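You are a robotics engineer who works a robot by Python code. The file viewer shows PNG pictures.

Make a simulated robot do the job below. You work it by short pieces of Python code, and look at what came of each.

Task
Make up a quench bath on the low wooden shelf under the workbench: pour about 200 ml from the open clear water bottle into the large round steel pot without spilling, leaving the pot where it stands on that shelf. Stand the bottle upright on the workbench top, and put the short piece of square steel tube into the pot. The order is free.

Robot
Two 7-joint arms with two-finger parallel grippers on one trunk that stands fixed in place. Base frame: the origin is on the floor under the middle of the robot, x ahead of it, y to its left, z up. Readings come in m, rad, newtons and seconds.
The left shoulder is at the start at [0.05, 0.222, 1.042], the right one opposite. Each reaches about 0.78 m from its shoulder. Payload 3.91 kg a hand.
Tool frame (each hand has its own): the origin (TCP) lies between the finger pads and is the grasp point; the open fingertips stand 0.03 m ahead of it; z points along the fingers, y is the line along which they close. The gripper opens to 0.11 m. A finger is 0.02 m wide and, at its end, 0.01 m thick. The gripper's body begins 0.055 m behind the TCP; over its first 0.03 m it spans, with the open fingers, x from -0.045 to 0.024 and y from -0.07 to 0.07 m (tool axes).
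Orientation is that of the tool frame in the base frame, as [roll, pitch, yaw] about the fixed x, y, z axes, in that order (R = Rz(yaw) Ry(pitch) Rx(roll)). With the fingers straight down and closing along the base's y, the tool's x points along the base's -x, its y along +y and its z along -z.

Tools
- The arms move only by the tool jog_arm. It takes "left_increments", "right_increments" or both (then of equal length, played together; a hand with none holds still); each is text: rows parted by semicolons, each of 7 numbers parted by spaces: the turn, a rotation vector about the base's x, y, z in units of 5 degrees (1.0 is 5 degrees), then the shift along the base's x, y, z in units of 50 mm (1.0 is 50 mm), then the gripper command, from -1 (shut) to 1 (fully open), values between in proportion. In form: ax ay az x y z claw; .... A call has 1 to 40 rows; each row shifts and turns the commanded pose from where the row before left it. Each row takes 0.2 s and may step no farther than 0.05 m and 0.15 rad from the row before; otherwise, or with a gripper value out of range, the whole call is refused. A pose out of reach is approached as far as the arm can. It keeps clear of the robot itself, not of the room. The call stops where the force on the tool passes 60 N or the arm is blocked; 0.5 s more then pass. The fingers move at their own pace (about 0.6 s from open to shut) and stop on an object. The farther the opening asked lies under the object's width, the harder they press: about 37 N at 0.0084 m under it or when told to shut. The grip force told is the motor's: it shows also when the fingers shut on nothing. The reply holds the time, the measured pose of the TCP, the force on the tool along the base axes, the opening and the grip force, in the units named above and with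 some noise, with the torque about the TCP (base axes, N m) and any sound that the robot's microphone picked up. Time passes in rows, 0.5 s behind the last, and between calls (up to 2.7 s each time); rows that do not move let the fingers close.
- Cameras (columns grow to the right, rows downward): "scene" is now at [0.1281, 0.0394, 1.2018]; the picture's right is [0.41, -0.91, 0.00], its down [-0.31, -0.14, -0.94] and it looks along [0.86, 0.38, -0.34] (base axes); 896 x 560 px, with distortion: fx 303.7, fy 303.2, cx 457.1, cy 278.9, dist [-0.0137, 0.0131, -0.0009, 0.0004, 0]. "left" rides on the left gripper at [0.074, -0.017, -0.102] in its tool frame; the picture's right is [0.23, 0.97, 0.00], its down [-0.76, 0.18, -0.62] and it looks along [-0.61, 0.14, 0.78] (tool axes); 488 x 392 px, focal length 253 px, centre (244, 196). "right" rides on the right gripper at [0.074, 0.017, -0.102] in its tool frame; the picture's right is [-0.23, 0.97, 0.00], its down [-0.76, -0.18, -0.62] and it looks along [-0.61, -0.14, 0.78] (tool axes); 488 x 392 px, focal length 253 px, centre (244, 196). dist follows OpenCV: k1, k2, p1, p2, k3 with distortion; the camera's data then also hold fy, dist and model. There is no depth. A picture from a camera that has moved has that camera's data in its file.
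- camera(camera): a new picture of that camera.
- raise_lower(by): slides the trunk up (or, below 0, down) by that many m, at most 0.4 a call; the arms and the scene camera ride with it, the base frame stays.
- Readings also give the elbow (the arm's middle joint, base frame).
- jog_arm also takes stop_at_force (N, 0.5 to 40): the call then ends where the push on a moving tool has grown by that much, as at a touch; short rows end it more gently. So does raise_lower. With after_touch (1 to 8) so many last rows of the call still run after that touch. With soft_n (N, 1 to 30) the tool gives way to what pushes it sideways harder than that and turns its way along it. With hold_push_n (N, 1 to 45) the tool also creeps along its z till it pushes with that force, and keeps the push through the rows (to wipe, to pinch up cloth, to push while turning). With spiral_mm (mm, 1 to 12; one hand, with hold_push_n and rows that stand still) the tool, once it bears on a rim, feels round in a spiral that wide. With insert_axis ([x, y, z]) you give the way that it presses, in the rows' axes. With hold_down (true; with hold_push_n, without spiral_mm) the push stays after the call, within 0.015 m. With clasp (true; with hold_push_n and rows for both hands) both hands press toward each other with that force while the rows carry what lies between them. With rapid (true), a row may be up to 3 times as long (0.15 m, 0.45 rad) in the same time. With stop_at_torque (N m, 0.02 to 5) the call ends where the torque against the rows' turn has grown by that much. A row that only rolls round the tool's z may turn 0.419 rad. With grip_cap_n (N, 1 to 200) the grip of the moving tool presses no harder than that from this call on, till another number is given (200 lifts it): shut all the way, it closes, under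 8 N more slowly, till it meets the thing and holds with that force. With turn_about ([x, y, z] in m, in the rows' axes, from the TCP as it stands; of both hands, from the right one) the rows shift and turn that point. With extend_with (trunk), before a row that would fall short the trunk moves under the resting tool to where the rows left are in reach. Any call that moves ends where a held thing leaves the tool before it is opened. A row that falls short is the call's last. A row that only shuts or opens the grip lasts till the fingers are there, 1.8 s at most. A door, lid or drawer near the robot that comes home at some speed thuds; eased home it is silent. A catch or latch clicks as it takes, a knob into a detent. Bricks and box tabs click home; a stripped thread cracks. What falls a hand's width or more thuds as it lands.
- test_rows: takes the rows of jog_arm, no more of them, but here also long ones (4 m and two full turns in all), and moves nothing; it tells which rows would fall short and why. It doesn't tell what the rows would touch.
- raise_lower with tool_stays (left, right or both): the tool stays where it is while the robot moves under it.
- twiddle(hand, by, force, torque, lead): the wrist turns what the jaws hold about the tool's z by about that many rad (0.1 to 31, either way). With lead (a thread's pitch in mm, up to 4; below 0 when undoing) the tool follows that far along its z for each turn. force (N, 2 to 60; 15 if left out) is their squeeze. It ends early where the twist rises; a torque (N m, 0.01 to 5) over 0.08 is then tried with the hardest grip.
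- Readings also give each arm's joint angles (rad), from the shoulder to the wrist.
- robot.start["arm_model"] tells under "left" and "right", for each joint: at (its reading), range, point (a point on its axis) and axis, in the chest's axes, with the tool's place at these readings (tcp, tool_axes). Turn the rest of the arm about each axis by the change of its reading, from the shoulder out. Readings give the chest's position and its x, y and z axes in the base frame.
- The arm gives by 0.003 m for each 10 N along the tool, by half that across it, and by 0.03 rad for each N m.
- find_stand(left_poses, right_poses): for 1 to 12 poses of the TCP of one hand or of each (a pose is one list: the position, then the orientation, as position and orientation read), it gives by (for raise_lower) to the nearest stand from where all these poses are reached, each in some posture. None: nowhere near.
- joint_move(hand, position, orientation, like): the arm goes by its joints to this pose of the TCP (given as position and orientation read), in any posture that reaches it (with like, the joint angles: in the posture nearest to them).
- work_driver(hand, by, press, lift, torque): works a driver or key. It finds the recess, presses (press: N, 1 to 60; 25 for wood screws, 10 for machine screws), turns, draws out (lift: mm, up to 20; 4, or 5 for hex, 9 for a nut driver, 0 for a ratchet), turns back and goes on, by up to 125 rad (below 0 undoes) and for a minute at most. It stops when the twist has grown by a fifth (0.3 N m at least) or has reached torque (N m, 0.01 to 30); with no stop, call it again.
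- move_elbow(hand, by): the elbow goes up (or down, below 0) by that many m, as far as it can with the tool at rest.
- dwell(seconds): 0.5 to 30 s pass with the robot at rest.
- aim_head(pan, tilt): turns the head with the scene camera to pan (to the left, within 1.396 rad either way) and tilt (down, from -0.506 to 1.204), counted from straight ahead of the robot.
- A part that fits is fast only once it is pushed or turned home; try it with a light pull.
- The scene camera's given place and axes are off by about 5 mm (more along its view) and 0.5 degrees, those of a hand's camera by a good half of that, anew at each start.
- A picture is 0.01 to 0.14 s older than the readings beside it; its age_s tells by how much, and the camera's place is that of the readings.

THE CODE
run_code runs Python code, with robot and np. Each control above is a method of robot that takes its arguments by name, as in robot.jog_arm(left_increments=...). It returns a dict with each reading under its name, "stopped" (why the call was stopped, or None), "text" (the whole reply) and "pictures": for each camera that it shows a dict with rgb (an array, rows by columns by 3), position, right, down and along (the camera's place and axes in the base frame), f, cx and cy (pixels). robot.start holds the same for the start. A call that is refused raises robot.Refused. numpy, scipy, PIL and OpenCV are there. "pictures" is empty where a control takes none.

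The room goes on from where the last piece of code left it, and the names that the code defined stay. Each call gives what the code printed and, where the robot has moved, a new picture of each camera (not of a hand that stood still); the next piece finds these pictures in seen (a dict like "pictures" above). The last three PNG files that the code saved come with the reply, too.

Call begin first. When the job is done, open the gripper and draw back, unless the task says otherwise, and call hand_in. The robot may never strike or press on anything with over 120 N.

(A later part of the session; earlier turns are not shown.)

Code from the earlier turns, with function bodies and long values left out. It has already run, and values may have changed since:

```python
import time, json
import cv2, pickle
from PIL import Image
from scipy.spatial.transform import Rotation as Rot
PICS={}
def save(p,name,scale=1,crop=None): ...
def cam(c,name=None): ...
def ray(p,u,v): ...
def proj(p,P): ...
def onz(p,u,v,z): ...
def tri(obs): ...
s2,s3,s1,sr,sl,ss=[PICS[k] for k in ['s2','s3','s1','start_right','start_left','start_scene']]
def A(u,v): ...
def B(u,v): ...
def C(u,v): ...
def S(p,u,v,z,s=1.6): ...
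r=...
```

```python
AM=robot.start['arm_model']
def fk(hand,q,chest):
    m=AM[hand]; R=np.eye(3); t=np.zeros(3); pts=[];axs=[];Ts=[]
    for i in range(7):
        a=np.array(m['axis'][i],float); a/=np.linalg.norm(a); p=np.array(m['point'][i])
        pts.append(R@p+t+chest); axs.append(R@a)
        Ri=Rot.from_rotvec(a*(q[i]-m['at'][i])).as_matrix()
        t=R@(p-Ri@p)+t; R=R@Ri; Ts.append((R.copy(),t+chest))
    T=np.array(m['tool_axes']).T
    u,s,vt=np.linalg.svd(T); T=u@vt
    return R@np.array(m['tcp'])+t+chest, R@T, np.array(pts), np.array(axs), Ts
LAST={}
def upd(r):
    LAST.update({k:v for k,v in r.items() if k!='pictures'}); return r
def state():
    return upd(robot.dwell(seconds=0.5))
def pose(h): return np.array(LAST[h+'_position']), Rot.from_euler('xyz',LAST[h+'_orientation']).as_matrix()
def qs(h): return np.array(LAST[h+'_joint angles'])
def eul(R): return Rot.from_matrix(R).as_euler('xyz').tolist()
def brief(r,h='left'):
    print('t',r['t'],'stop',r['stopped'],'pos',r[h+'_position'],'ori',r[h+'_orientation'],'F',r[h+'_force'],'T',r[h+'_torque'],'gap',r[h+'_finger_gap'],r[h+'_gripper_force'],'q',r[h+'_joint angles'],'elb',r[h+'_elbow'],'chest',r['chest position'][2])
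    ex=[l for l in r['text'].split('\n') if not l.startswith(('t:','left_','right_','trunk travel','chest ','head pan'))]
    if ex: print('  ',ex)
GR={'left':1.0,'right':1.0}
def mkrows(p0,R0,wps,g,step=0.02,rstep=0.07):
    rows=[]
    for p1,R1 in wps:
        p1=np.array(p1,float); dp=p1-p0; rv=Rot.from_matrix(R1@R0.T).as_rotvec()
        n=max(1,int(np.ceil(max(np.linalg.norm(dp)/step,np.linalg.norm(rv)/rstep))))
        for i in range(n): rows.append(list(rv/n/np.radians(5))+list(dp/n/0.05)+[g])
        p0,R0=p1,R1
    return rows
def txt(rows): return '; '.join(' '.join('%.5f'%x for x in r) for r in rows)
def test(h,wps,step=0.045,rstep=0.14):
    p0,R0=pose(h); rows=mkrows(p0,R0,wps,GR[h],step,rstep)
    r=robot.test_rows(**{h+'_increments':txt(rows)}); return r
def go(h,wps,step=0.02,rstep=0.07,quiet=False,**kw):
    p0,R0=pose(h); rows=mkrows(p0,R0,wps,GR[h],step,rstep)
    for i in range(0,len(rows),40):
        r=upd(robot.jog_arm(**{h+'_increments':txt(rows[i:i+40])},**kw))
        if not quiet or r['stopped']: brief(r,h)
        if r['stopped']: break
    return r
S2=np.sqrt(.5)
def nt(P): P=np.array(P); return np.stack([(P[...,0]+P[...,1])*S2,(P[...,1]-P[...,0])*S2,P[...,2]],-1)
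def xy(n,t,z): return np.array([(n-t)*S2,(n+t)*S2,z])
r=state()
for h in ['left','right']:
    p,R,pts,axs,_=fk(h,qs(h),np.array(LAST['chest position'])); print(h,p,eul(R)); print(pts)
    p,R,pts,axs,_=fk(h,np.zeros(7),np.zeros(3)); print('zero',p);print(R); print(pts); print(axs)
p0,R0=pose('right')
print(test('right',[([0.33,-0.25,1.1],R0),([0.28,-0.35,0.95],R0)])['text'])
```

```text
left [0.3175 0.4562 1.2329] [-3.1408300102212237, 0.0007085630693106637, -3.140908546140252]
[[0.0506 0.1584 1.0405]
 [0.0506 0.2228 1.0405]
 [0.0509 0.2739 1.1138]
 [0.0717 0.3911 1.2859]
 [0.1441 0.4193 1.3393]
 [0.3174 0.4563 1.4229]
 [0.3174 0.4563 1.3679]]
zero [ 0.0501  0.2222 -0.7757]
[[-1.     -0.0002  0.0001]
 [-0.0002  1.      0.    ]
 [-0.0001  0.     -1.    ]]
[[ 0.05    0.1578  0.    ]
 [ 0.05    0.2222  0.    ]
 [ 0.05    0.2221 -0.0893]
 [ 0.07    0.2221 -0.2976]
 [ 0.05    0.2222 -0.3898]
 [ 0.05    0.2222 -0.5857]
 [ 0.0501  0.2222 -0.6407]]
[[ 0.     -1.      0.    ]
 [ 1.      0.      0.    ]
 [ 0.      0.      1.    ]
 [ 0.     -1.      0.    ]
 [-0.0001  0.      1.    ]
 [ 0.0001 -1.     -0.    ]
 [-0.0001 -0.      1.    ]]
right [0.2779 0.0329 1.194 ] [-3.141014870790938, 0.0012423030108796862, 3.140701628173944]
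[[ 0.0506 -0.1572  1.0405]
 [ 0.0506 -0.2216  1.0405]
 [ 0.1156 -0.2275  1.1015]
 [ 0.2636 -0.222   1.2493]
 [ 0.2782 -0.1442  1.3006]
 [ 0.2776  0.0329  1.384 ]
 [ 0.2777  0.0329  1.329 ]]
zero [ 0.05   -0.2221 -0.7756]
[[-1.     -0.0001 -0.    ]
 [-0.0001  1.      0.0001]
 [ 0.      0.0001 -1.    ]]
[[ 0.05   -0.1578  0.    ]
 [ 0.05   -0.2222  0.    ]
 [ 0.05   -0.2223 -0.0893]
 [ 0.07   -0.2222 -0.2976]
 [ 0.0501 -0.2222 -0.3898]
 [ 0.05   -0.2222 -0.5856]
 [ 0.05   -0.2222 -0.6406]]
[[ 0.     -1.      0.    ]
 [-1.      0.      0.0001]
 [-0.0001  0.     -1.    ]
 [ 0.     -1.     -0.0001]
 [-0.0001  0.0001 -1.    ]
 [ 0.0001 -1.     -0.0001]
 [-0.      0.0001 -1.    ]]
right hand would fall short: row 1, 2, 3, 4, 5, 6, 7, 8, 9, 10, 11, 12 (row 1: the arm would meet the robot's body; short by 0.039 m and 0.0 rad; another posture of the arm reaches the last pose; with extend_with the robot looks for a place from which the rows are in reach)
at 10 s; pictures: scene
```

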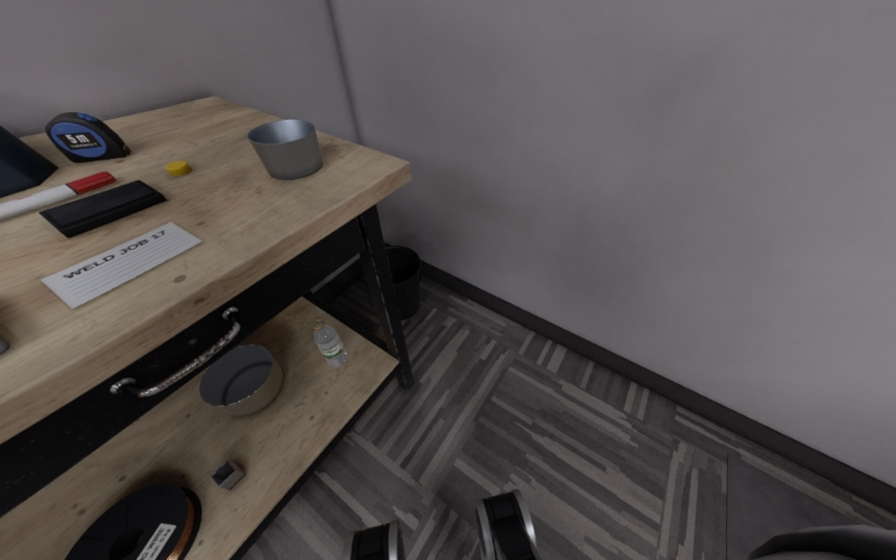

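```python
print(test('right',[([0.38,0.03,1.19],R0),([0.40,-0.25,1.1],R0),([0.28,-0.35,0.95],R0)])['text'])
print(test('right',[([0.38,0.03,1.17],R0),([0.40,-0.25,1.05],R0),([0.33,-0.33,0.85],R0)])['text'])
```

```text
every row is in reach
every row is in reach
at 10 s; pictures: scene
```

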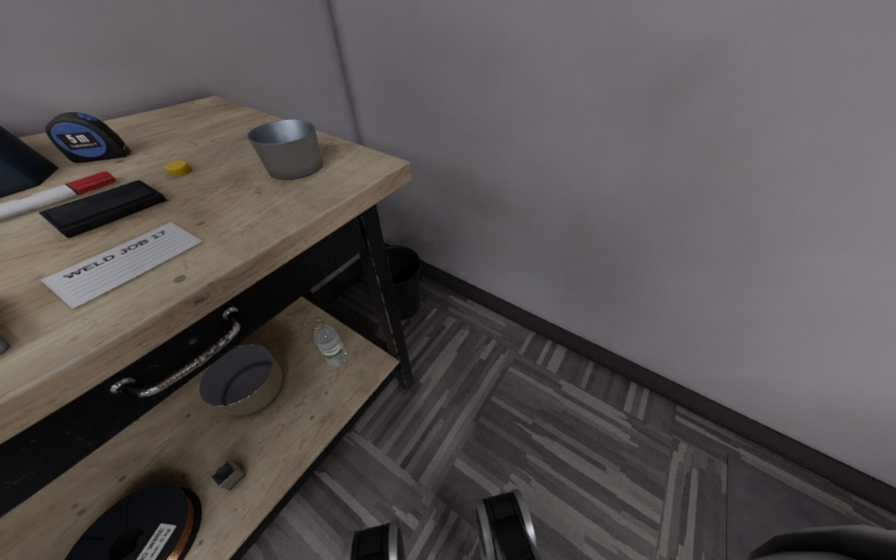

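```python
r=go('right',[([0.38,0.03,1.17],R0),([0.40,-0.25,1.05],R0),([0.33,-0.33,0.85],R0)],step=0.025)
for pan,tilt,n in [(0.3,0.9,'s5'),(0.75,0.9,'s6'),(0.6,0.3,'s7')]:
    r=upd(robot.aim_head(pan=pan,tilt=tilt)); print(r['head pan, tilt'],r['stopped'],r['text'][-60:])
    p=cam('scene',n); save(p,n,1.6)
```

```text
t 16.1 stop None pos [0.3288, -0.3301, 0.8509] ori [-3.141, 0.001, -3.142] F [0.7, 0.2, -0.9] T [-0.01, 0.0, 0.0] gap 0.1101 0.1 q [1.915, 1.435, -1.944, 2.211, -1.553, 1.518, -2.374] elb [0.1101, -0.5175, 1.0556] chest 1.0408
   ["right joints allow a turn about the tool's z of: [5.236, -0.524]"]
[0.302, 0.899] None , 1.0, 0.0], [0.0, 0.0, 1.0]]
head pan, tilt: [0.302, 0.899]
[0.749, 0.899] None , 1.0, 0.0], [0.0, 0.0, 1.0]]
head pan, tilt: [0.749, 0.899]
[0.602, 0.298] None , 1.0, 0.0], [0.0, 0.0, 1.0]]
head pan, tilt: [0.602, 0.298]
at 20 s; pictures: scene, right, s5.png, s6.png, s7.png
```

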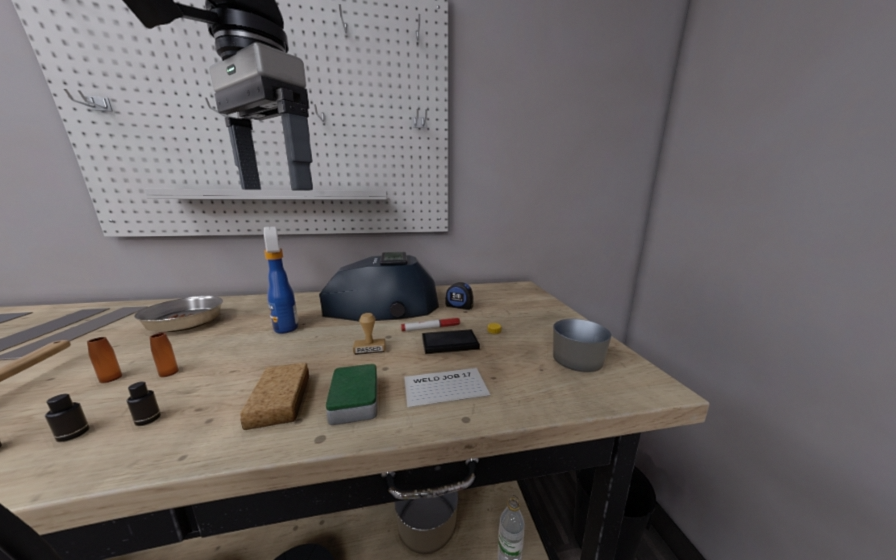

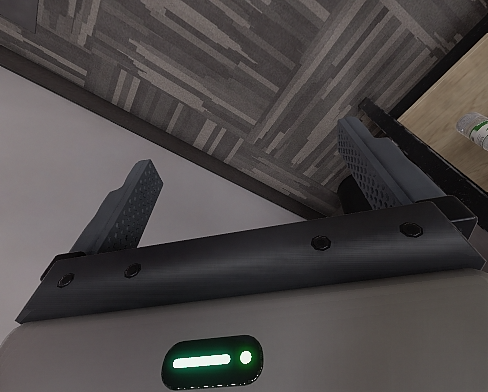

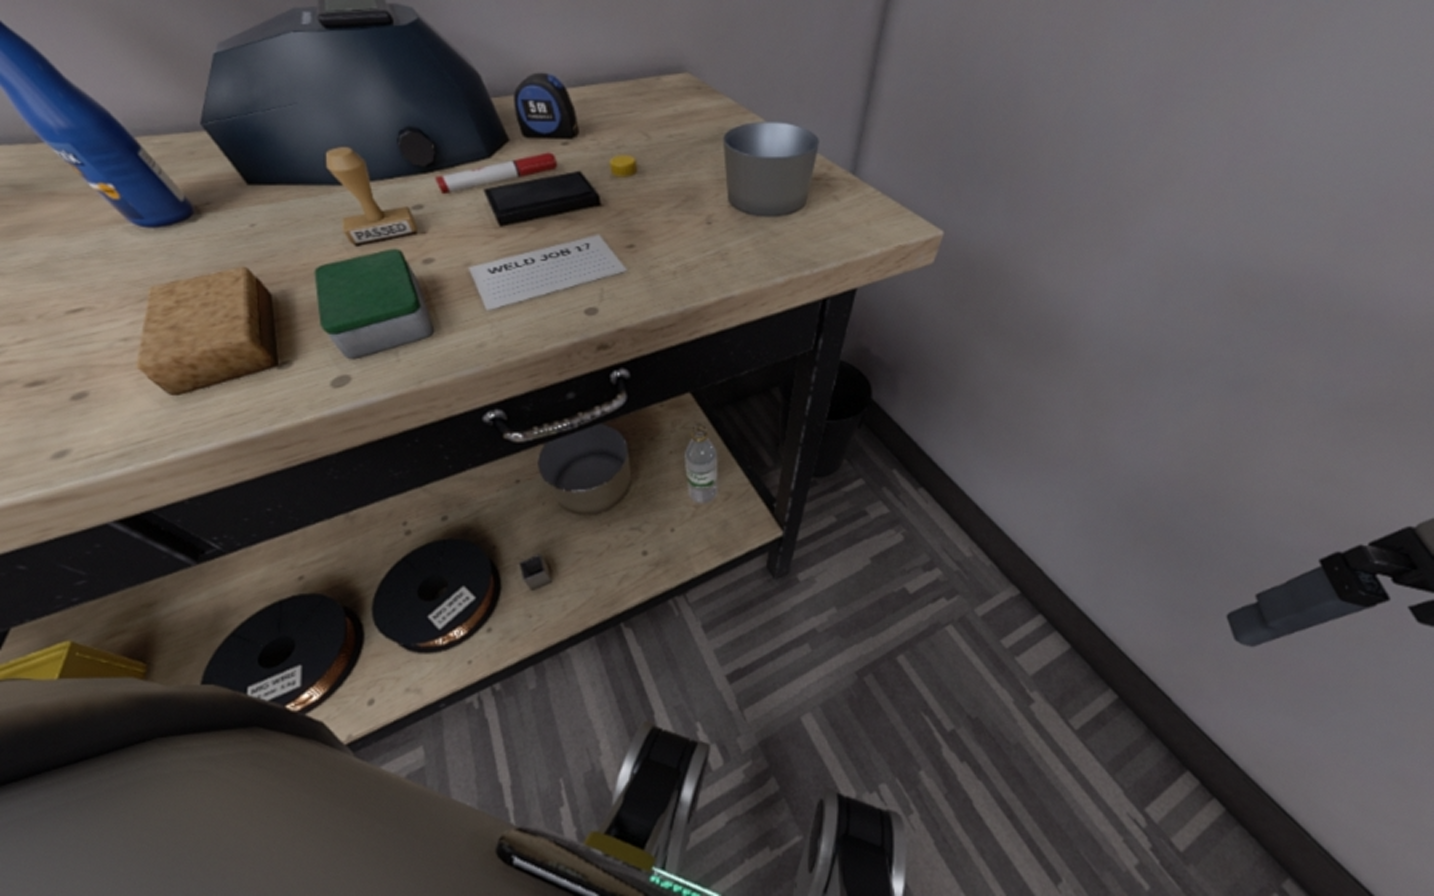

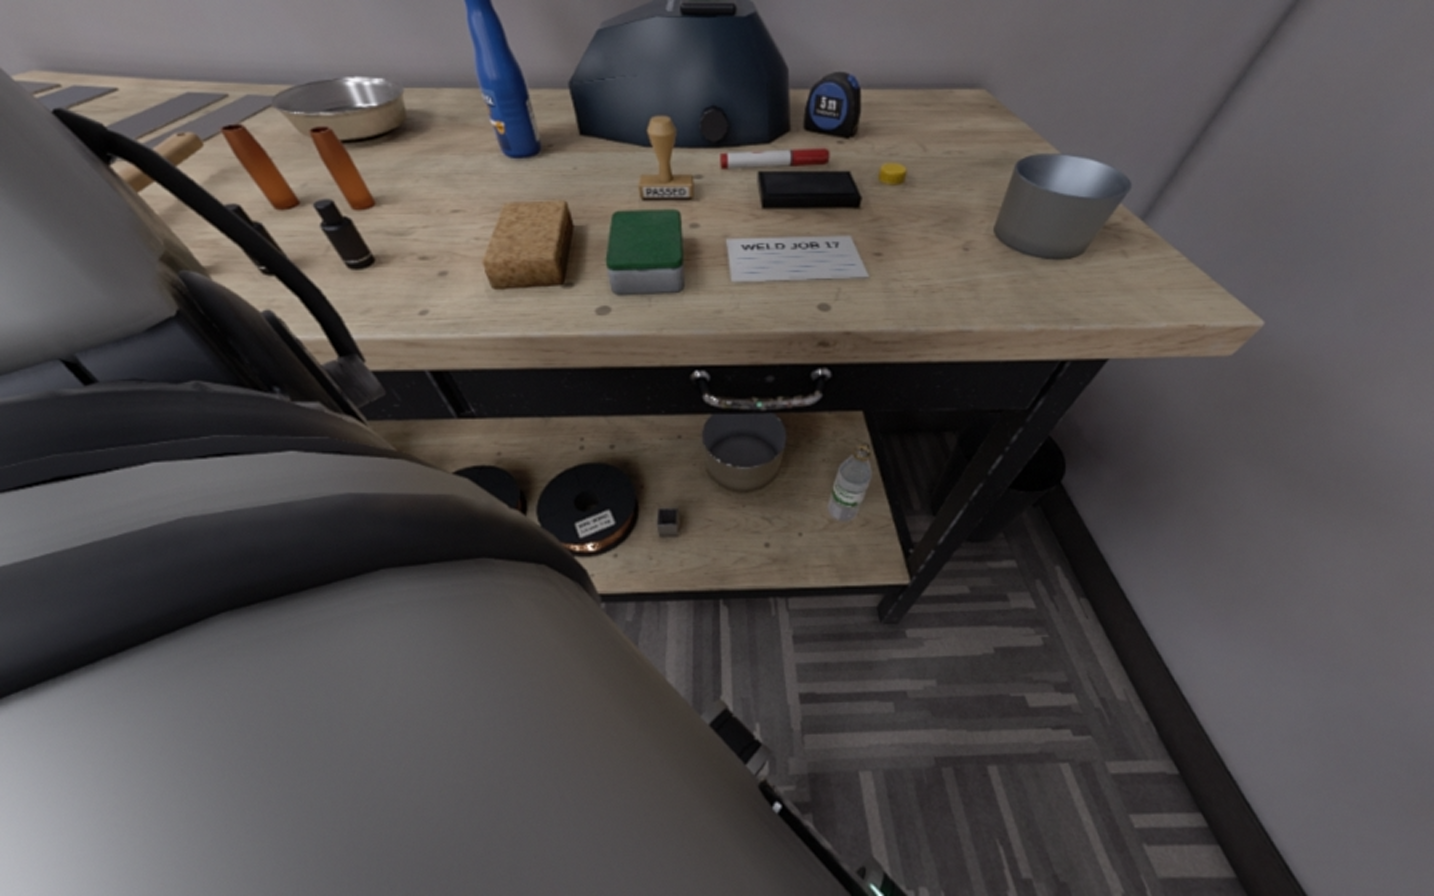

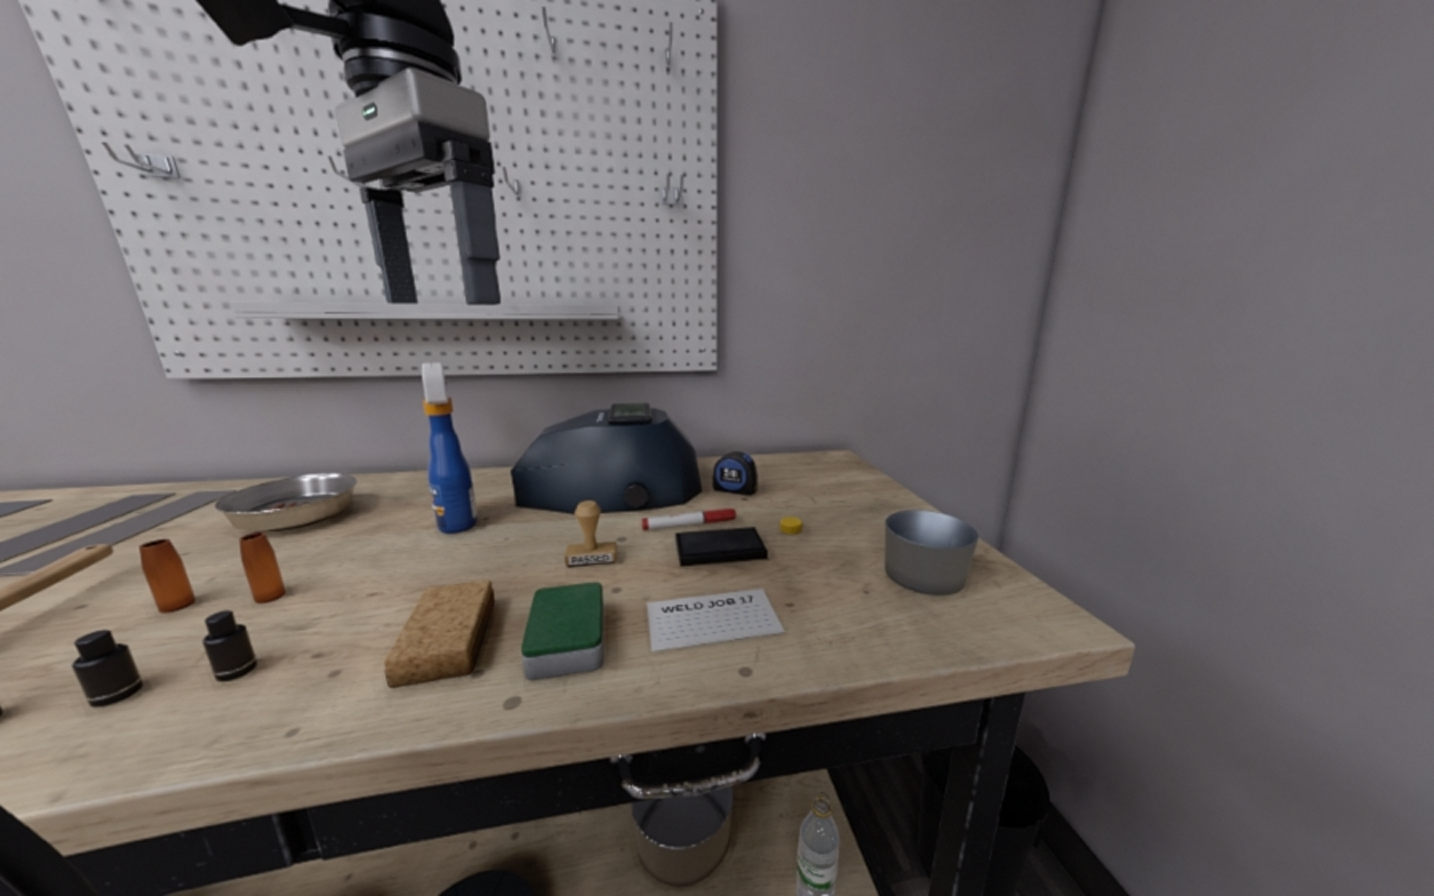

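```python
r=upd(robot.raise_lower(by=0.19)); brief(r)
for pan,tilt,n in [(0.6,0.5,'h1'),(0.6,1.0,'h2'),(0.1,0.8,'h3')]:
    r=upd(robot.aim_head(pan=pan,tilt=tilt)); p=cam('scene',n)
PICS['hl']=cam('left')
r=upd(robot.raise_lower(by=-0.33)); brief(r); brief(r,'right')
for pan,tilt,n in [(0.1,0.7,'l1'),(0.6,0.3,'l2'),(0.6,0.85,'l3')]:
    r=upd(robot.aim_head(pan=pan,tilt=tilt)); p=cam('scene',n)
PICS['ll']=cam('left')
save(PICS['h2'],'a',1.6); save(PICS['l3'],'b',1.6)
```

```text
t 23.0 stop None pos [0.3174, 0.4555, 1.4228] ori [3.141, 0.0, -3.14] F [-0.4, 0.2, 0.0] T [-0.02, 0.01, -0.03] gap 0.11 0.0 q [-0.005, 2.532, 0.106, 1.093, 2.461, -2.011, -0.206] elb [0.0688, 0.389, 1.4759] chest 1.2315
t 31.3 stop None pos [0.3161, 0.4561, 1.0949] ori [3.141, 0.0, 3.141] F [-0.9, -0.8, -0.6] T [-0.02, 0.01, 0.02] gap 0.11 0.0 q [-0.005, 2.534, 0.103, 1.094, 2.463, -2.009, -0.208] elb [0.0687, 0.395, 1.1489] chest 0.9034
t 31.3 stop None pos [0.3283, -0.3298, 0.7121] ori [-3.141, 0.001, -3.142] F [-0.5, -0.7, 0.3] T [-0.01, -0.01, -0.03] gap 0.1101 0.0 q [1.918, 1.433, -1.95, 2.211, -1.553, 1.517, -2.372] elb [0.1069, -0.5129, 0.9152] chest 0.9034
at 35 s; pictures: scene, right, left, a.png, b.png
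```

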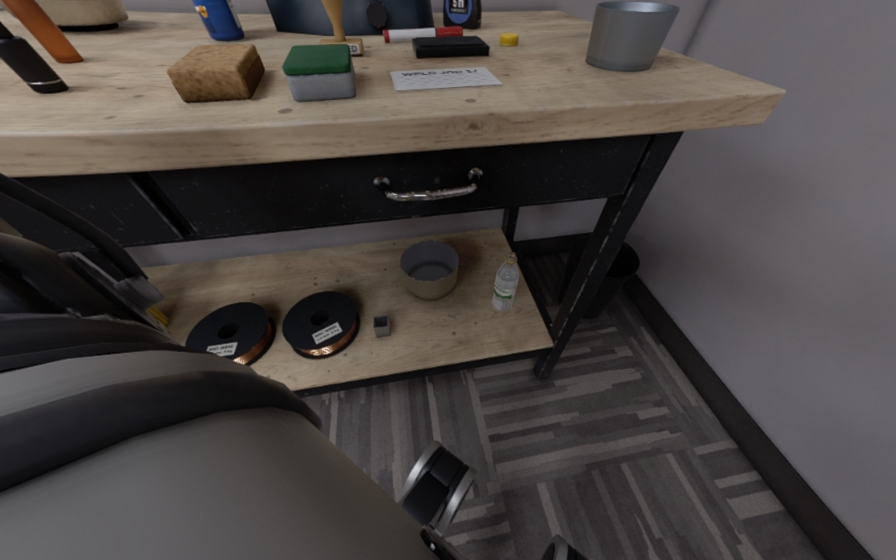

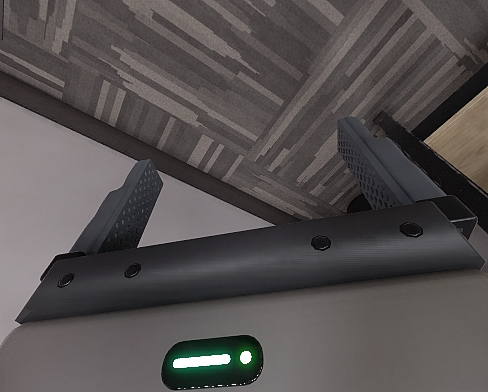

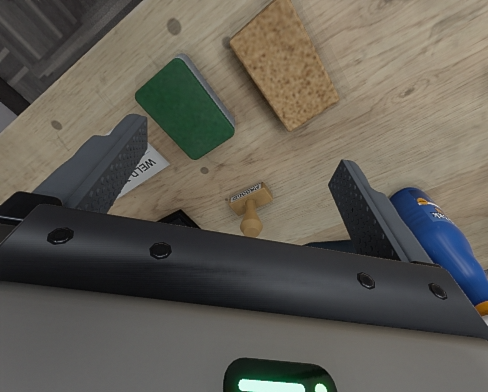

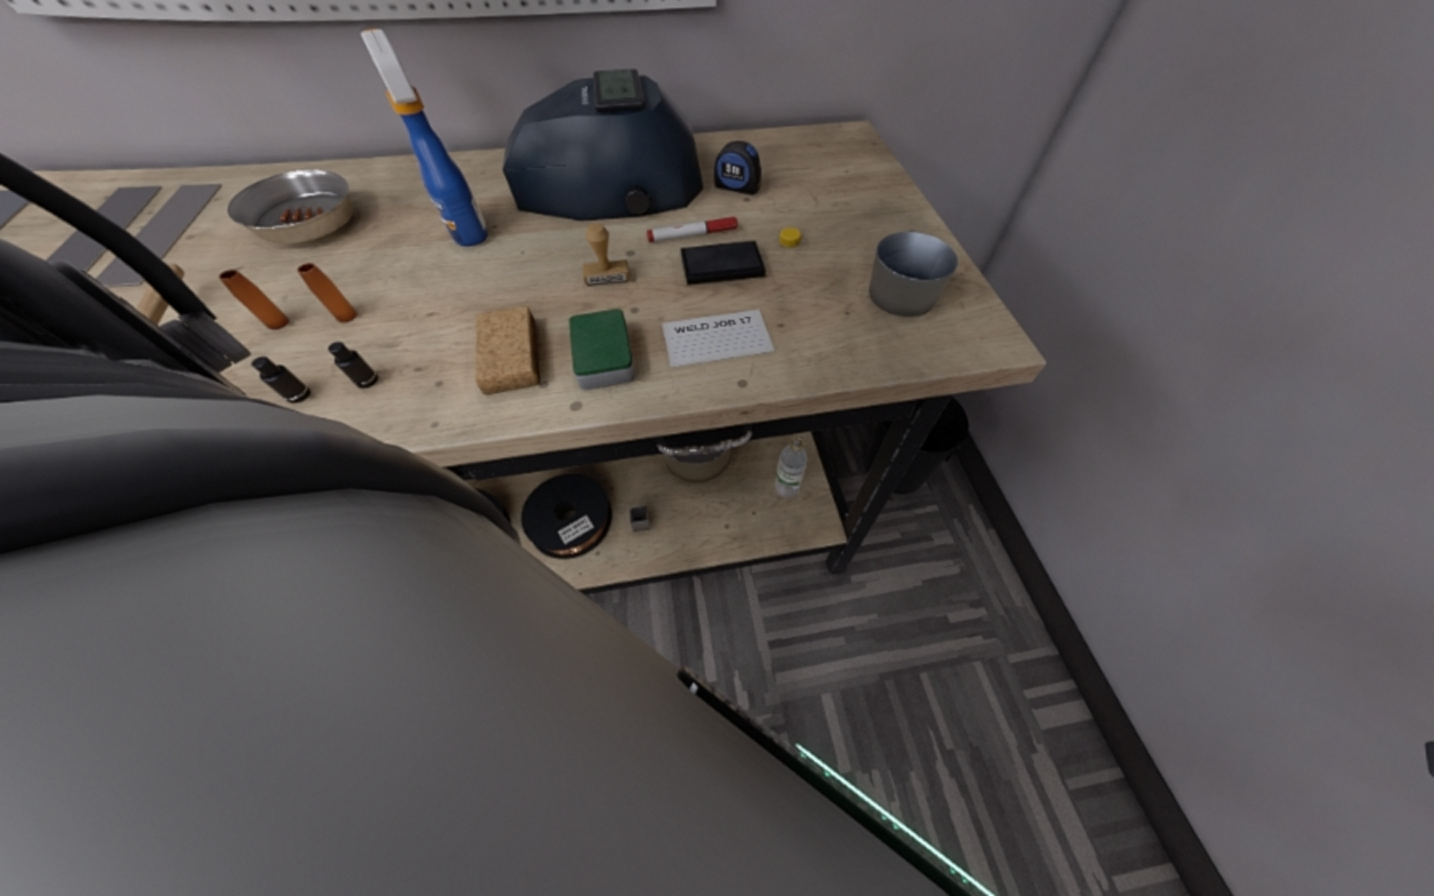

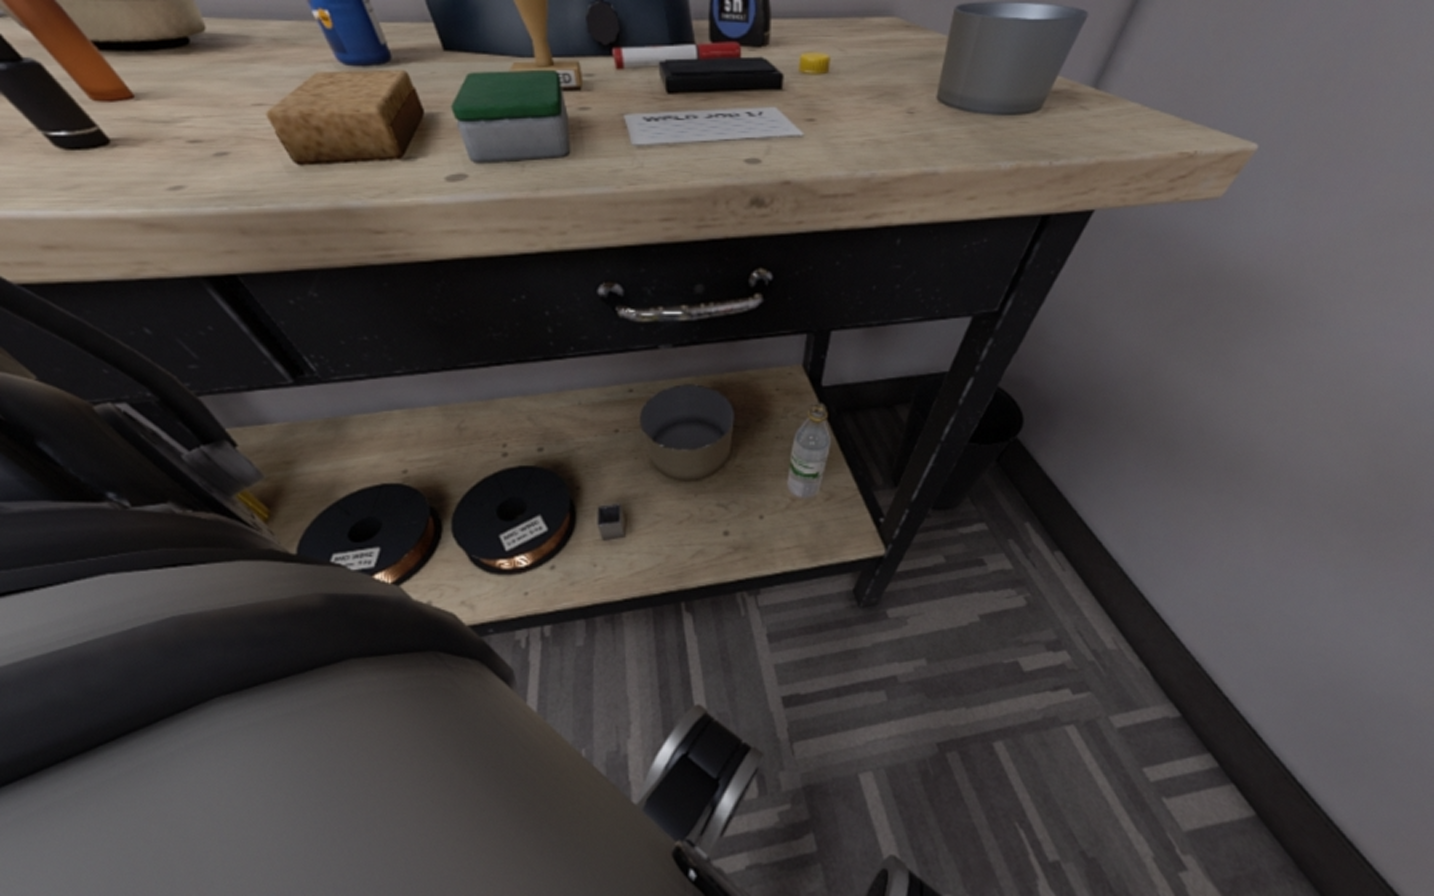

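```python
from scipy.optimize import least_squares
import itertools
def kind(p):
    if 'kind' in p: return p['kind']
    return 'scene' if p['rgb'].shape[1]==896 else None
for k in ['start_left','hl','ll']: PICS[k]['kind']='left'
PICS['start_right']['kind']='right'
CAL={'scene':np.zeros(6),'left':np.zeros(6),'right':np.zeros(6)}
def camRT(p,c=None):
    if c is None: c=CAL[kind(p)]
    R=np.stack([p['right'],p['down'],p['along']],1); u,s,vt=np.linalg.svd(R); R=u@vt
    return R@Rot.from_rotvec(c[:3]).as_matrix(), np.array(p['position'])+R@c[3:]
def norm_pts(p,uv):
    uv=np.array(uv,float).reshape(-1,2); fx=p['f']; fy=p.get('fy',fx)
    if 'dist' in p:
        K=np.array([[fx,0,p['cx']],[0,fy,p['cy']],[0,0,1.]])
        x=cv2.undistortPoints(uv[:,None,:],K,np.array(p['dist'],float))[:,0]
    else: x=(uv-[p['cx'],p['cy']])/[fx,fy]
    return np.c_[x,np.ones(len(x))]
sift=cv2.SIFT_create(nfeatures=6000,contrastThreshold=0.015)
FE={}
def feats(k):
    if k not in FE:
        p=PICS[k]; g=cv2.cvtColor(p['rgb'],cv2.COLOR_RGB2GRAY); g=cv2.resize(g,None,fx=2,fy=2,interpolation=cv2.INTER_CUBIC)
        m=np.full(g.shape,255,np.uint8)
        if kind(p)!='scene': m[400:]=0
        kp,d=sift.detectAndCompute(g,m); uv=(np.array([x.pt for x in kp])+.5-0.25)/2-.5
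        d=np.sqrt(d/(d.sum(1,keepdims=True)+1e-9)).astype(np.float32)
        FE[k]=(uv,d,norm_pts(p,uv))
    return FE[k]
def pairres(pa,pb,xa,xb,ca=None,cb=None):
    Ra,ta=camRT(pa,ca);Rb,tb=camRT(pb,cb)
    da=xa@Ra.T;db=xb@Rb.T;da/=np.linalg.norm(da,axis=1)[:,None];db/=np.linalg.norm(db,axis=1)[:,None]
    b=tb-ta; bn=b/np.linalg.norm(b)
    na=np.cross(bn,da); nb=np.cross(bn,db)
    e=np.sum(na*db,1)/np.sqrt(np.sum(na*na,1)+np.sum(nb*nb,1))
    c=np.sum(da*db,1); sa=(da@b-c*(db@b))/(1-c*c+1e-12); sb=(c*(da@b)-db@b)/(1-c*c+1e-12)
    return e*300, sa, sb, (ta+da*sa[:,None]+tb+db*sb[:,None])/2
def match(a,b,thr=7):
    ua,da,xa=feats(a);ub,db,xb=feats(b)
    ms=cv2.BFMatcher().knnMatch(da,db,k=2); g=np.array([(m.queryIdx,m.trainIdx) for m,n in ms if m.distance<0.72*n.distance]).reshape(-1,2)
    if len(g)==0: return None
    A_,B_=xa[g[:,0]],xb[g[:,1]]
    e,sa,sb,X=pairres(PICS[a],PICS[b],A_,B_)
    ok=(abs(e)<thr)&(sa>0.25)&(sb>0.25)&(sa<3)&(X[:,2]<1.0)&(np.hypot(X[:,0],X[:,1])>0.33)
    return A_[ok],B_[ok]
keys=['start_scene','s2','s3','s4','s5','s6','s7','h1','h2','h3','l1','l2','l3','start_left','hl','ll','start_right']
M={}
t0=time.time()
for a,b in itertools.combinations(keys,2):
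    m=match(a,b)
    if m is not None and len(m[0])>=10: M[(a,b)]=m
print(time.time()-t0,len(M),sum(len(m[0]) for m in M.values()))
def fitcal(M):
    def f(x):
        c={'scene':x[:6],'left':x[6:12],'right':x[12:]}
        o=[pairres(PICS[a],PICS[b],*m,c[kind(PICS[a])],c[kind(PICS[b])])[0] for (a,b),m in M.items()]
        pr=x/np.array([.009]*3+[.005]*3+([.005]*3+[.003]*3)*2)
        return np.concatenate(o+[np.repeat(pr*0.4,9)])
    x0=np.r_[CAL['scene'],CAL['left'],CAL['right']]
    print('before',np.median(abs(f(x0))))
    s=least_squares(f,x0,loss='soft_l1',f_scale=0.5,x_scale=0.005)
    print('after',np.median(abs(s.fun)),s.x.reshape(3,6))
    CAL.update(scene=s.x[:6],left=s.x[6:12],right=s.x[12:])
fitcal(M)
print({k:(len(m[0]),round(float(np.median(pairres(PICS[k[0]],PICS[k[1]],*m)[0])),2)) for k,m in M.items()})
```

```text
80.4883623123169 123 16047
before 1.1065831373630102
after 0.13939002637511905 [[ 0.0126  0.0091 -0.0065 -0.001  -0.0023  0.0055]
 [-0.0046  0.0039 -0.0008 -0.0079 -0.002  -0.0034]
 [ 0.0013  0.0074 -0.0054 -0.0018  0.0026 -0.0042]]
{('start_scene', 's2'): (183, 0.02), ('start_scene', 's3'): (49, 0.0), ('start_scene', 's4'): (82, 0.0), ('start_scene', 's5'): (209, 0.02), ('start_scene', 's6'): (216, 0.01), ('start_scene', 's7'): (403, 0.01), ('start_scene', 'h1'): (113, -0.03), ('start_scene', 'h2'): (114, 0.04), ('start_scene', 'h3'): (114, -0.01), ('start_scene', 'l1'): (39, 0.07), ('start_scene', 'l2'): (119, -0.01), ('start_scene', 'l3'): (39, -0.01), ('start_scene', 'start_right'): (24, -0.02), ('s2', 's3'): (60, 0.02), ('s2', 's4'): (92, -0.05), ('s2', 's5'): (204, -0.07), ('s2', 's6'): (369, -0.06), ('s2', 's7'): (235, -0.01), ('s2', 'h1'): (66, 0.04), ('s2', 'h2'): (123, 0.04), ('s2', 'h3'): (80, -0.03), ('s2', 'l1'): (56, -0.03), ('s2',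 'l2'): (98, -0.01), ('s2', 'l3'): (75, -0.03), ('s2', 'start_right'): (25, -0.06), ('s3', 's4'): (398, 0.01), ('s3', 's5'): (208, 0.03), ('s3', 's6'): (150, -0.01), ('s3', 's7'): (31, -0.02), ('s3', 'h1'): (21, 0.05), ('s3', 'h2'): (123, 0.03), ('s3', 'h3'): (176, 0.05), ('s3', 'l1'): (187, 0.01), ('s3', 'l2'): (32, -0.09), ('s3', 'l3'): (123, 0.09), ('s3', 'start_left'): (24, -0.1), ('s3', 'hl'): (32, 0.19), ('s3', 'll'): (11, 0.08), ('s3', 'start_right'): (156, 0.0), ('s4', 's5'): (365, 0.0), ('s4', 's6'): (209, -0.01), ('s4', 's7'): (66, 0.01), ('s4', 'h1'): (41, 0.03), ('s4', 'h2'): (151, -0.03), ('s4', 'h3'): (284, -0.02), ('s4', 'l1'): (305, 0.04), ('s4', 'l2'): (49, -0.02), ('s4', 'l3'): (136, 0.04), ('s4', 'start_left'): (34, -0.11), ('s4', 'hl'): (39, 0.1), ('s4', 'll'): (11, 0.02), ('s4', 'start_right'): (193, 0.02), ('s5', 's6'): (484, -0.02), ('s5', 's7'): (193, -0.01), ('s5', 'h1'): (90, -0.04), ('s5', 'h2'): (308, 0.01), ('s5', 'h3'): (411, 0.02), ('s5', 'l1'): (297, 0.03), ('s5', 'l2'): (85, 0.01), ('s5', 'l3'): (269, 0.04), ('s5', 'start_left'): (37, -0.06), ('s5', 'hl'): (33, 0.1), ('s5', 'll'): (11, 0.14), ('s5', 'start_right'): (118, 0.0), ('s6', 's7'): (256, 0.04), ('s6', 'h1'): (111, -0.03), ('s6', 'h2'): (289, 0.04), ('s6', 'h3'): (225, 0.03), ('s6', 'l1'): (174, 0.0), ('s6', 'l2'): (107, 0.02), ('s6', 'l3'): (298, 0.02), ('s6', 'start_left'): (17, 0.12), ('s6', 'hl'): (16, 0.11), ('s6', 'll'): (10, 0.2), ('s6', 'start_right'): (78, 0.01), ('s7', 'h1'): (167, 0.02), ('s7', 'h2'): (126, 0.02), ('s7', 'h3'): (116, 0.02), ('s7', 'l1'): (31, 0.06), ('s7', 'l2'): (125, 0.02), ('s7', 'l3'): (31, 0.04), ('s7', 'start_right'): (19, 0.05), ('h1', 'h2'): (339, 0.02), ('h1', 'h3'): (243, 0.0), ('h1', 'l1'): (46, 0.03), ('h1', 'l2'): (26, -0.04), ('h1', 'l3'):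 (46, -0.05), ('h1', 'start_left'): (23, -0.15), ('h1', 'hl'): (30, -0.04), ('h1', 'll'): (14, 0.16), ('h1', 'start_right'): (33, -0.08), ('h2', 'h3'): (463, 0.01), ('h2', 'l1'): (148, 0.0), ('h2', 'l2'): (24, -0.02), ('h2', 'l3'): (167, 0.05), ('h2', 'start_left'): (50, -0.06), ('h2', 'hl'): (53, 0.1), ('h2', 'll'): (21, 0.08), ('h2', 'start_right'): (119, -0.04), ('h3', 'l1'): (221, 0.05), ('h3', 'l2'): (17, -0.05), ('h3', 'l3'): (140, 0.05), ('h3', 'start_left'): (45, -0.19), ('h3', 'hl'): (53, 0.09), ('h3', 'll'): (16, 0.02), ('h3', 'start_right'): (166, -0.01), ('l1', 'l2'): (130, -0.01), ('l1', 'l3'): (350, 0.0), ('l1', 'start_left'): (41, 0.0), ('l1', 'hl'): (43, 0.06), ('l1', 'll'): (19, 0.2), ('l1', 'start_right'): (119, 0.0), ('l2', 'l3'): (180, 0.02), ('l3', 'start_left'): (30, 0.11), ('l3', 'hl'): (27, 0.09), ('l3', 'll'): (17, 0.22), ('l3', 'start_right'): (65, -0.06), ('start_left', 'hl'): (429, -0.04), ('start_left', 'll'): (572, -0.14), ('start_left', 'start_right'): (32, -0.21), ('hl', 'll'): (162, -0.08), ('hl', 'start_right'): (42, 0.11), ('ll', 'start_right'): (12, 0.01)}
at 35 s; pictures: none, as the robot has not moved
```

```python
def ray(p,u,v):
    R,t=camRT(p); d=R@norm_pts(p,[u,v])[0]; return t,d/np.linalg.norm(d)
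def proj(p,P):
    R,t=camRT(p); X=(np.atleast_2d(np.array(P,float))-t)@R
    fx=p['f']; fy=p.get('fy',fx); x=X[:,0]/X[:,2]; y=X[:,1]/X[:,2]
    if 'dist' in p:
        k1,k2,p1,p2,k3=p['dist']; r2=x*x+y*y; f=1+k1*r2+k2*r2**2+k3*r2**3
        x,y=x*f+2*p1*x*y+p2*(r2+2*x*x), y*f+p1*(r2+2*y*y)+2*p2*x*y
    return np.stack([fx*x+p['cx'],fy*y+p['cy']],1)
def cam(c,name=None):
    r=robot.camera(camera=c); p=r['pictures'][c]; p['kind']=c
    if name: PICS[name]=p
    return p
Xs=[]
for (a,b),m in M.items():
    if np.linalg.norm(PICS[a]['position']-PICS[b]['position'])>0.18:
        e,sa,sb,X=pairres(PICS[a],PICS[b],*m); Xs.append(X[abs(e)<0.4])
Xs=np.concatenate(Xs); Z=Xs[:,2]
for lo,hi in [(-.05,.05),(.12,.24),(.86,.92)]:
    h,e=np.histogram(Z,bins=np.arange(lo,hi,.005)); print([(round(a,3),int(b)) for a,b in zip(e,h)])
def P(k,u,v,s=1.6): return (PICS[k],(u+.5)/s-.5,(v+.5)/s-.5)
def T(name,obs):
    X,e=tri(obs); print(name,X,'nt',nt(X),np.round(e,4)); return X
T('knot1',[A(420,455),B(770,671),C(361,289),P('l3',726,533)])
T('shelf corner',[A(850,735),B(1135,302),C(119,475),P('l3',885,554),P('h2',846,543)])
T('shelf back corner',[B(600,130),P('l3',801,367),P('s5',690,394)])
T('bottle ring',[A(755,283),B(720,245),P('l3',818,414),P('h2',798,447),P('s7',822,808)])
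T('tube top',[A(175,288),C(588,103),P('l3',610,513),P('h2',639,513)])
T('top corner',[P('l3',1257,147),P('h2',1046,363),P('s6',1263,323),P('s5',942,233)])
T('top corner low',[P('l3',1222,196),P('h2',1033,379),P('s6',1232,354),P('s5',935,262)])
T('top back corner',[P('l3',897,17),P('h2',866,121),P('s6',985,89),P('s5',687,73)])
T('handle mount L',[P('l3',610,292),P('s6',700,377),P('s5',494,417),P('s7',621,760)])
T('handle mount R',[P('l3',762,277),P('s6',822,375),P('s5',620,376),P('s7',756,738)])
T('handle bar L',[P('l3',625,314),P('s6',712,401),P('s5',512,437),P('s7',633,790),P('h2',664,448)])
T('drawer low L',[P('l3',312,376),P('s6',472,416),P('s5',218,552),P('s7',318,860)])
T('drawer low R',[P('l3',996,311),P('s5',812,350),P('s7',975,743)])
```

```text
[(np.float64(-0.05), 10), (np.float64(-0.045), 7), (np.float64(-0.04), 16), (np.float64(-0.035), 16), (np.float64(-0.03), 25), (np.float64(-0.025), 39), (np.float64(-0.02), 77), (np.float64(-0.015), 171), (np.float64(-0.01), 253), (np.float64(-0.005), 387), (np.float64(-0.0), 494), (np.float64(0.005), 433), (np.float64(0.01), 233), (np.float64(0.015), 149), (np.float64(0.02), 94), (np.float64(0.025), 41), (np.float64(0.03), 29), (np.float64(0.035), 21), (np.float64(0.04), 11)]
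[(np.float64(0.12), 1), (np.float64(0.125), 3), (np.float64(0.13), 0), (np.float64(0.135), 1), (np.float64(0.14), 2), (np.float64(0.145), 2), (np.float64(0.15), 2), (np.float64(0.155), 0), (np.float64(0.16), 3), (np.float64(0.165), 2), (np.float64(0.17), 0), (np.float64(0.175), 0), (np.float64(0.18), 2), (np.float64(0.185), 0), (np.float64(0.19), 0), (np.float64(0.195), 0), (np.float64(0.2), 0), (np.float64(0.205), 0), (np.float64(0.21), 0), (np.float64(0.215), 1), (np.float64(0.22), 2), (np.float64(0.225), 1), (np.float64(0.23), 8)]
[(np.float64(0.86), 1), (np.float64(0.865), 0), (np.float64(0.87), 4), (np.float64(0.875), 7), (np.float64(0.88), 7), (np.float64(0.885), 13), (np.float64(0.89), 6), (np.float64(0.895), 25), (np.float64(0.9), 350), (np.float64(0.905), 194), (np.float64(0.91), 188), (np.float64(0.915), 37)]
knot1 [0.503 0.319 0.251] nt [ 0.5812 -0.1301  0.251 ] [0.0001 0.0004 0.0004 0.0002]
shelf corner [0.6347 0.0627 0.2432] nt [ 0.4931 -0.4045  0.2432] [0.0023 0.0013 0.0021 0.0018 0.0024]
shelf back corner [0.8166 0.3376 0.4165] nt [ 0.8162 -0.3387  0.4165] [0.014  0.0177 0.0149]
bottle ring [0.6638 0.2483 0.4649] nt [ 0.6449 -0.2938  0.4649] [0.0033 0.0008 0.0003 0.0042 0.0018]
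tube top [0.3851 0.481  0.3236] nt [0.6125 0.0678 0.3236] [0.0011 0.0034 0.0026 0.0038]
top corner [ 0.6612 -0.0421  0.8994] nt [ 0.4377 -0.4973  0.8994] [0.0002 0.0006 0.0004 0.0007]
top corner low [ 0.6674 -0.0444  0.8641] nt [ 0.4405 -0.5034  0.8641] [0.0007 0.0011 0.0005 0.0015]
top back corner [1.1107 0.4128 0.9018] nt [ 1.0773 -0.4934  0.9018] [0.0028 0.0033 0.0014 0.0009]
handle mount L [0.3559 0.3351 0.8025] nt [ 0.4886 -0.0147  0.8025] [0.0005 0.0006 0.0005 0.0006]
handle mount R [0.4442 0.243  0.8053] nt [ 0.4859 -0.1423  0.8053] [0.0004 0.0002 0.0006 0.0001]
handle bar L [0.3451 0.3099 0.7953] nt [ 0.4632 -0.0249  0.7953] [0.0007 0.0027 0.0014 0.0008 0.0021]
drawer low L [0.1756 0.5148 0.7505] nt [0.4882 0.2399 0.7505] [0.0011 0.0007 0.0014 0.0017]
drawer low R [0.6266 0.0684 0.7415] nt [ 0.4914 -0.3947  0.7415] [0.0002 0.0007 0.0005]
at 35 s; pictures: none, as the robot has not moved
```

```python
def grid(p,name,crop,s,step=10,polys=(),gain=1.0):
    x0,y0,x1,y1=crop; im=cv2.resize(np.ascontiguousarray(p['rgb'][y0:y1,x0:x1]),None,fx=s,fy=s,interpolation=cv2.INTER_CUBIC)
    if gain!=1: im=np.clip(im.astype(float)*gain,0,255).astype(np.uint8)
    if step:
        for x in range((x0//step+1)*step,x1,step):
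            X=int((x-x0+.5)*s); cv2.line(im,(X,0),(X,8),(255,255,0),1); cv2.putText(im,str(x),(X-12,20),0,.4,(255,255,0),1)
        for y in range((y0//step+1)*step,y1,step):
            Y=int((y-y0+.5)*s); cv2.line(im,(0,Y),(8,Y),(255,255,0),1); cv2.putText(im,str(y),(10,Y+4),0,.4,(255,255,0),1)
    for Q in polys:
        uv=(proj(p,Q)-[x0,y0]+.5)*s-.5
        for u,v in uv:
            if abs(u)<5000 and abs(v)<5000: cv2.circle(im,(int(round(u)),int(round(v))),1,(255,0,0),-1)
    if name: Image.fromarray(im).save(name+'.png')
    return im
def circ(c,r,n=40,ax=(0,0,1)):
    ax=np.array(ax,float); ax/=np.linalg.norm(ax); u=np.cross(ax,[1,0.1,0.2]); u/=np.linalg.norm(u); v=np.cross(ax,u)
    a=np.linspace(0,2*np.pi,n,endpoint=False); return np.array(c)+r*(np.cos(a)[:,None]*u+np.sin(a)[:,None]*v)
grid(PICS['l3'],'a',(360,225,540,350),8,gain=1.5)
grid(PICS['l1'],'b',(200,250,420,450),6,gain=1.5)
```

```text
at 35 s; pictures: a.png, b.png
```

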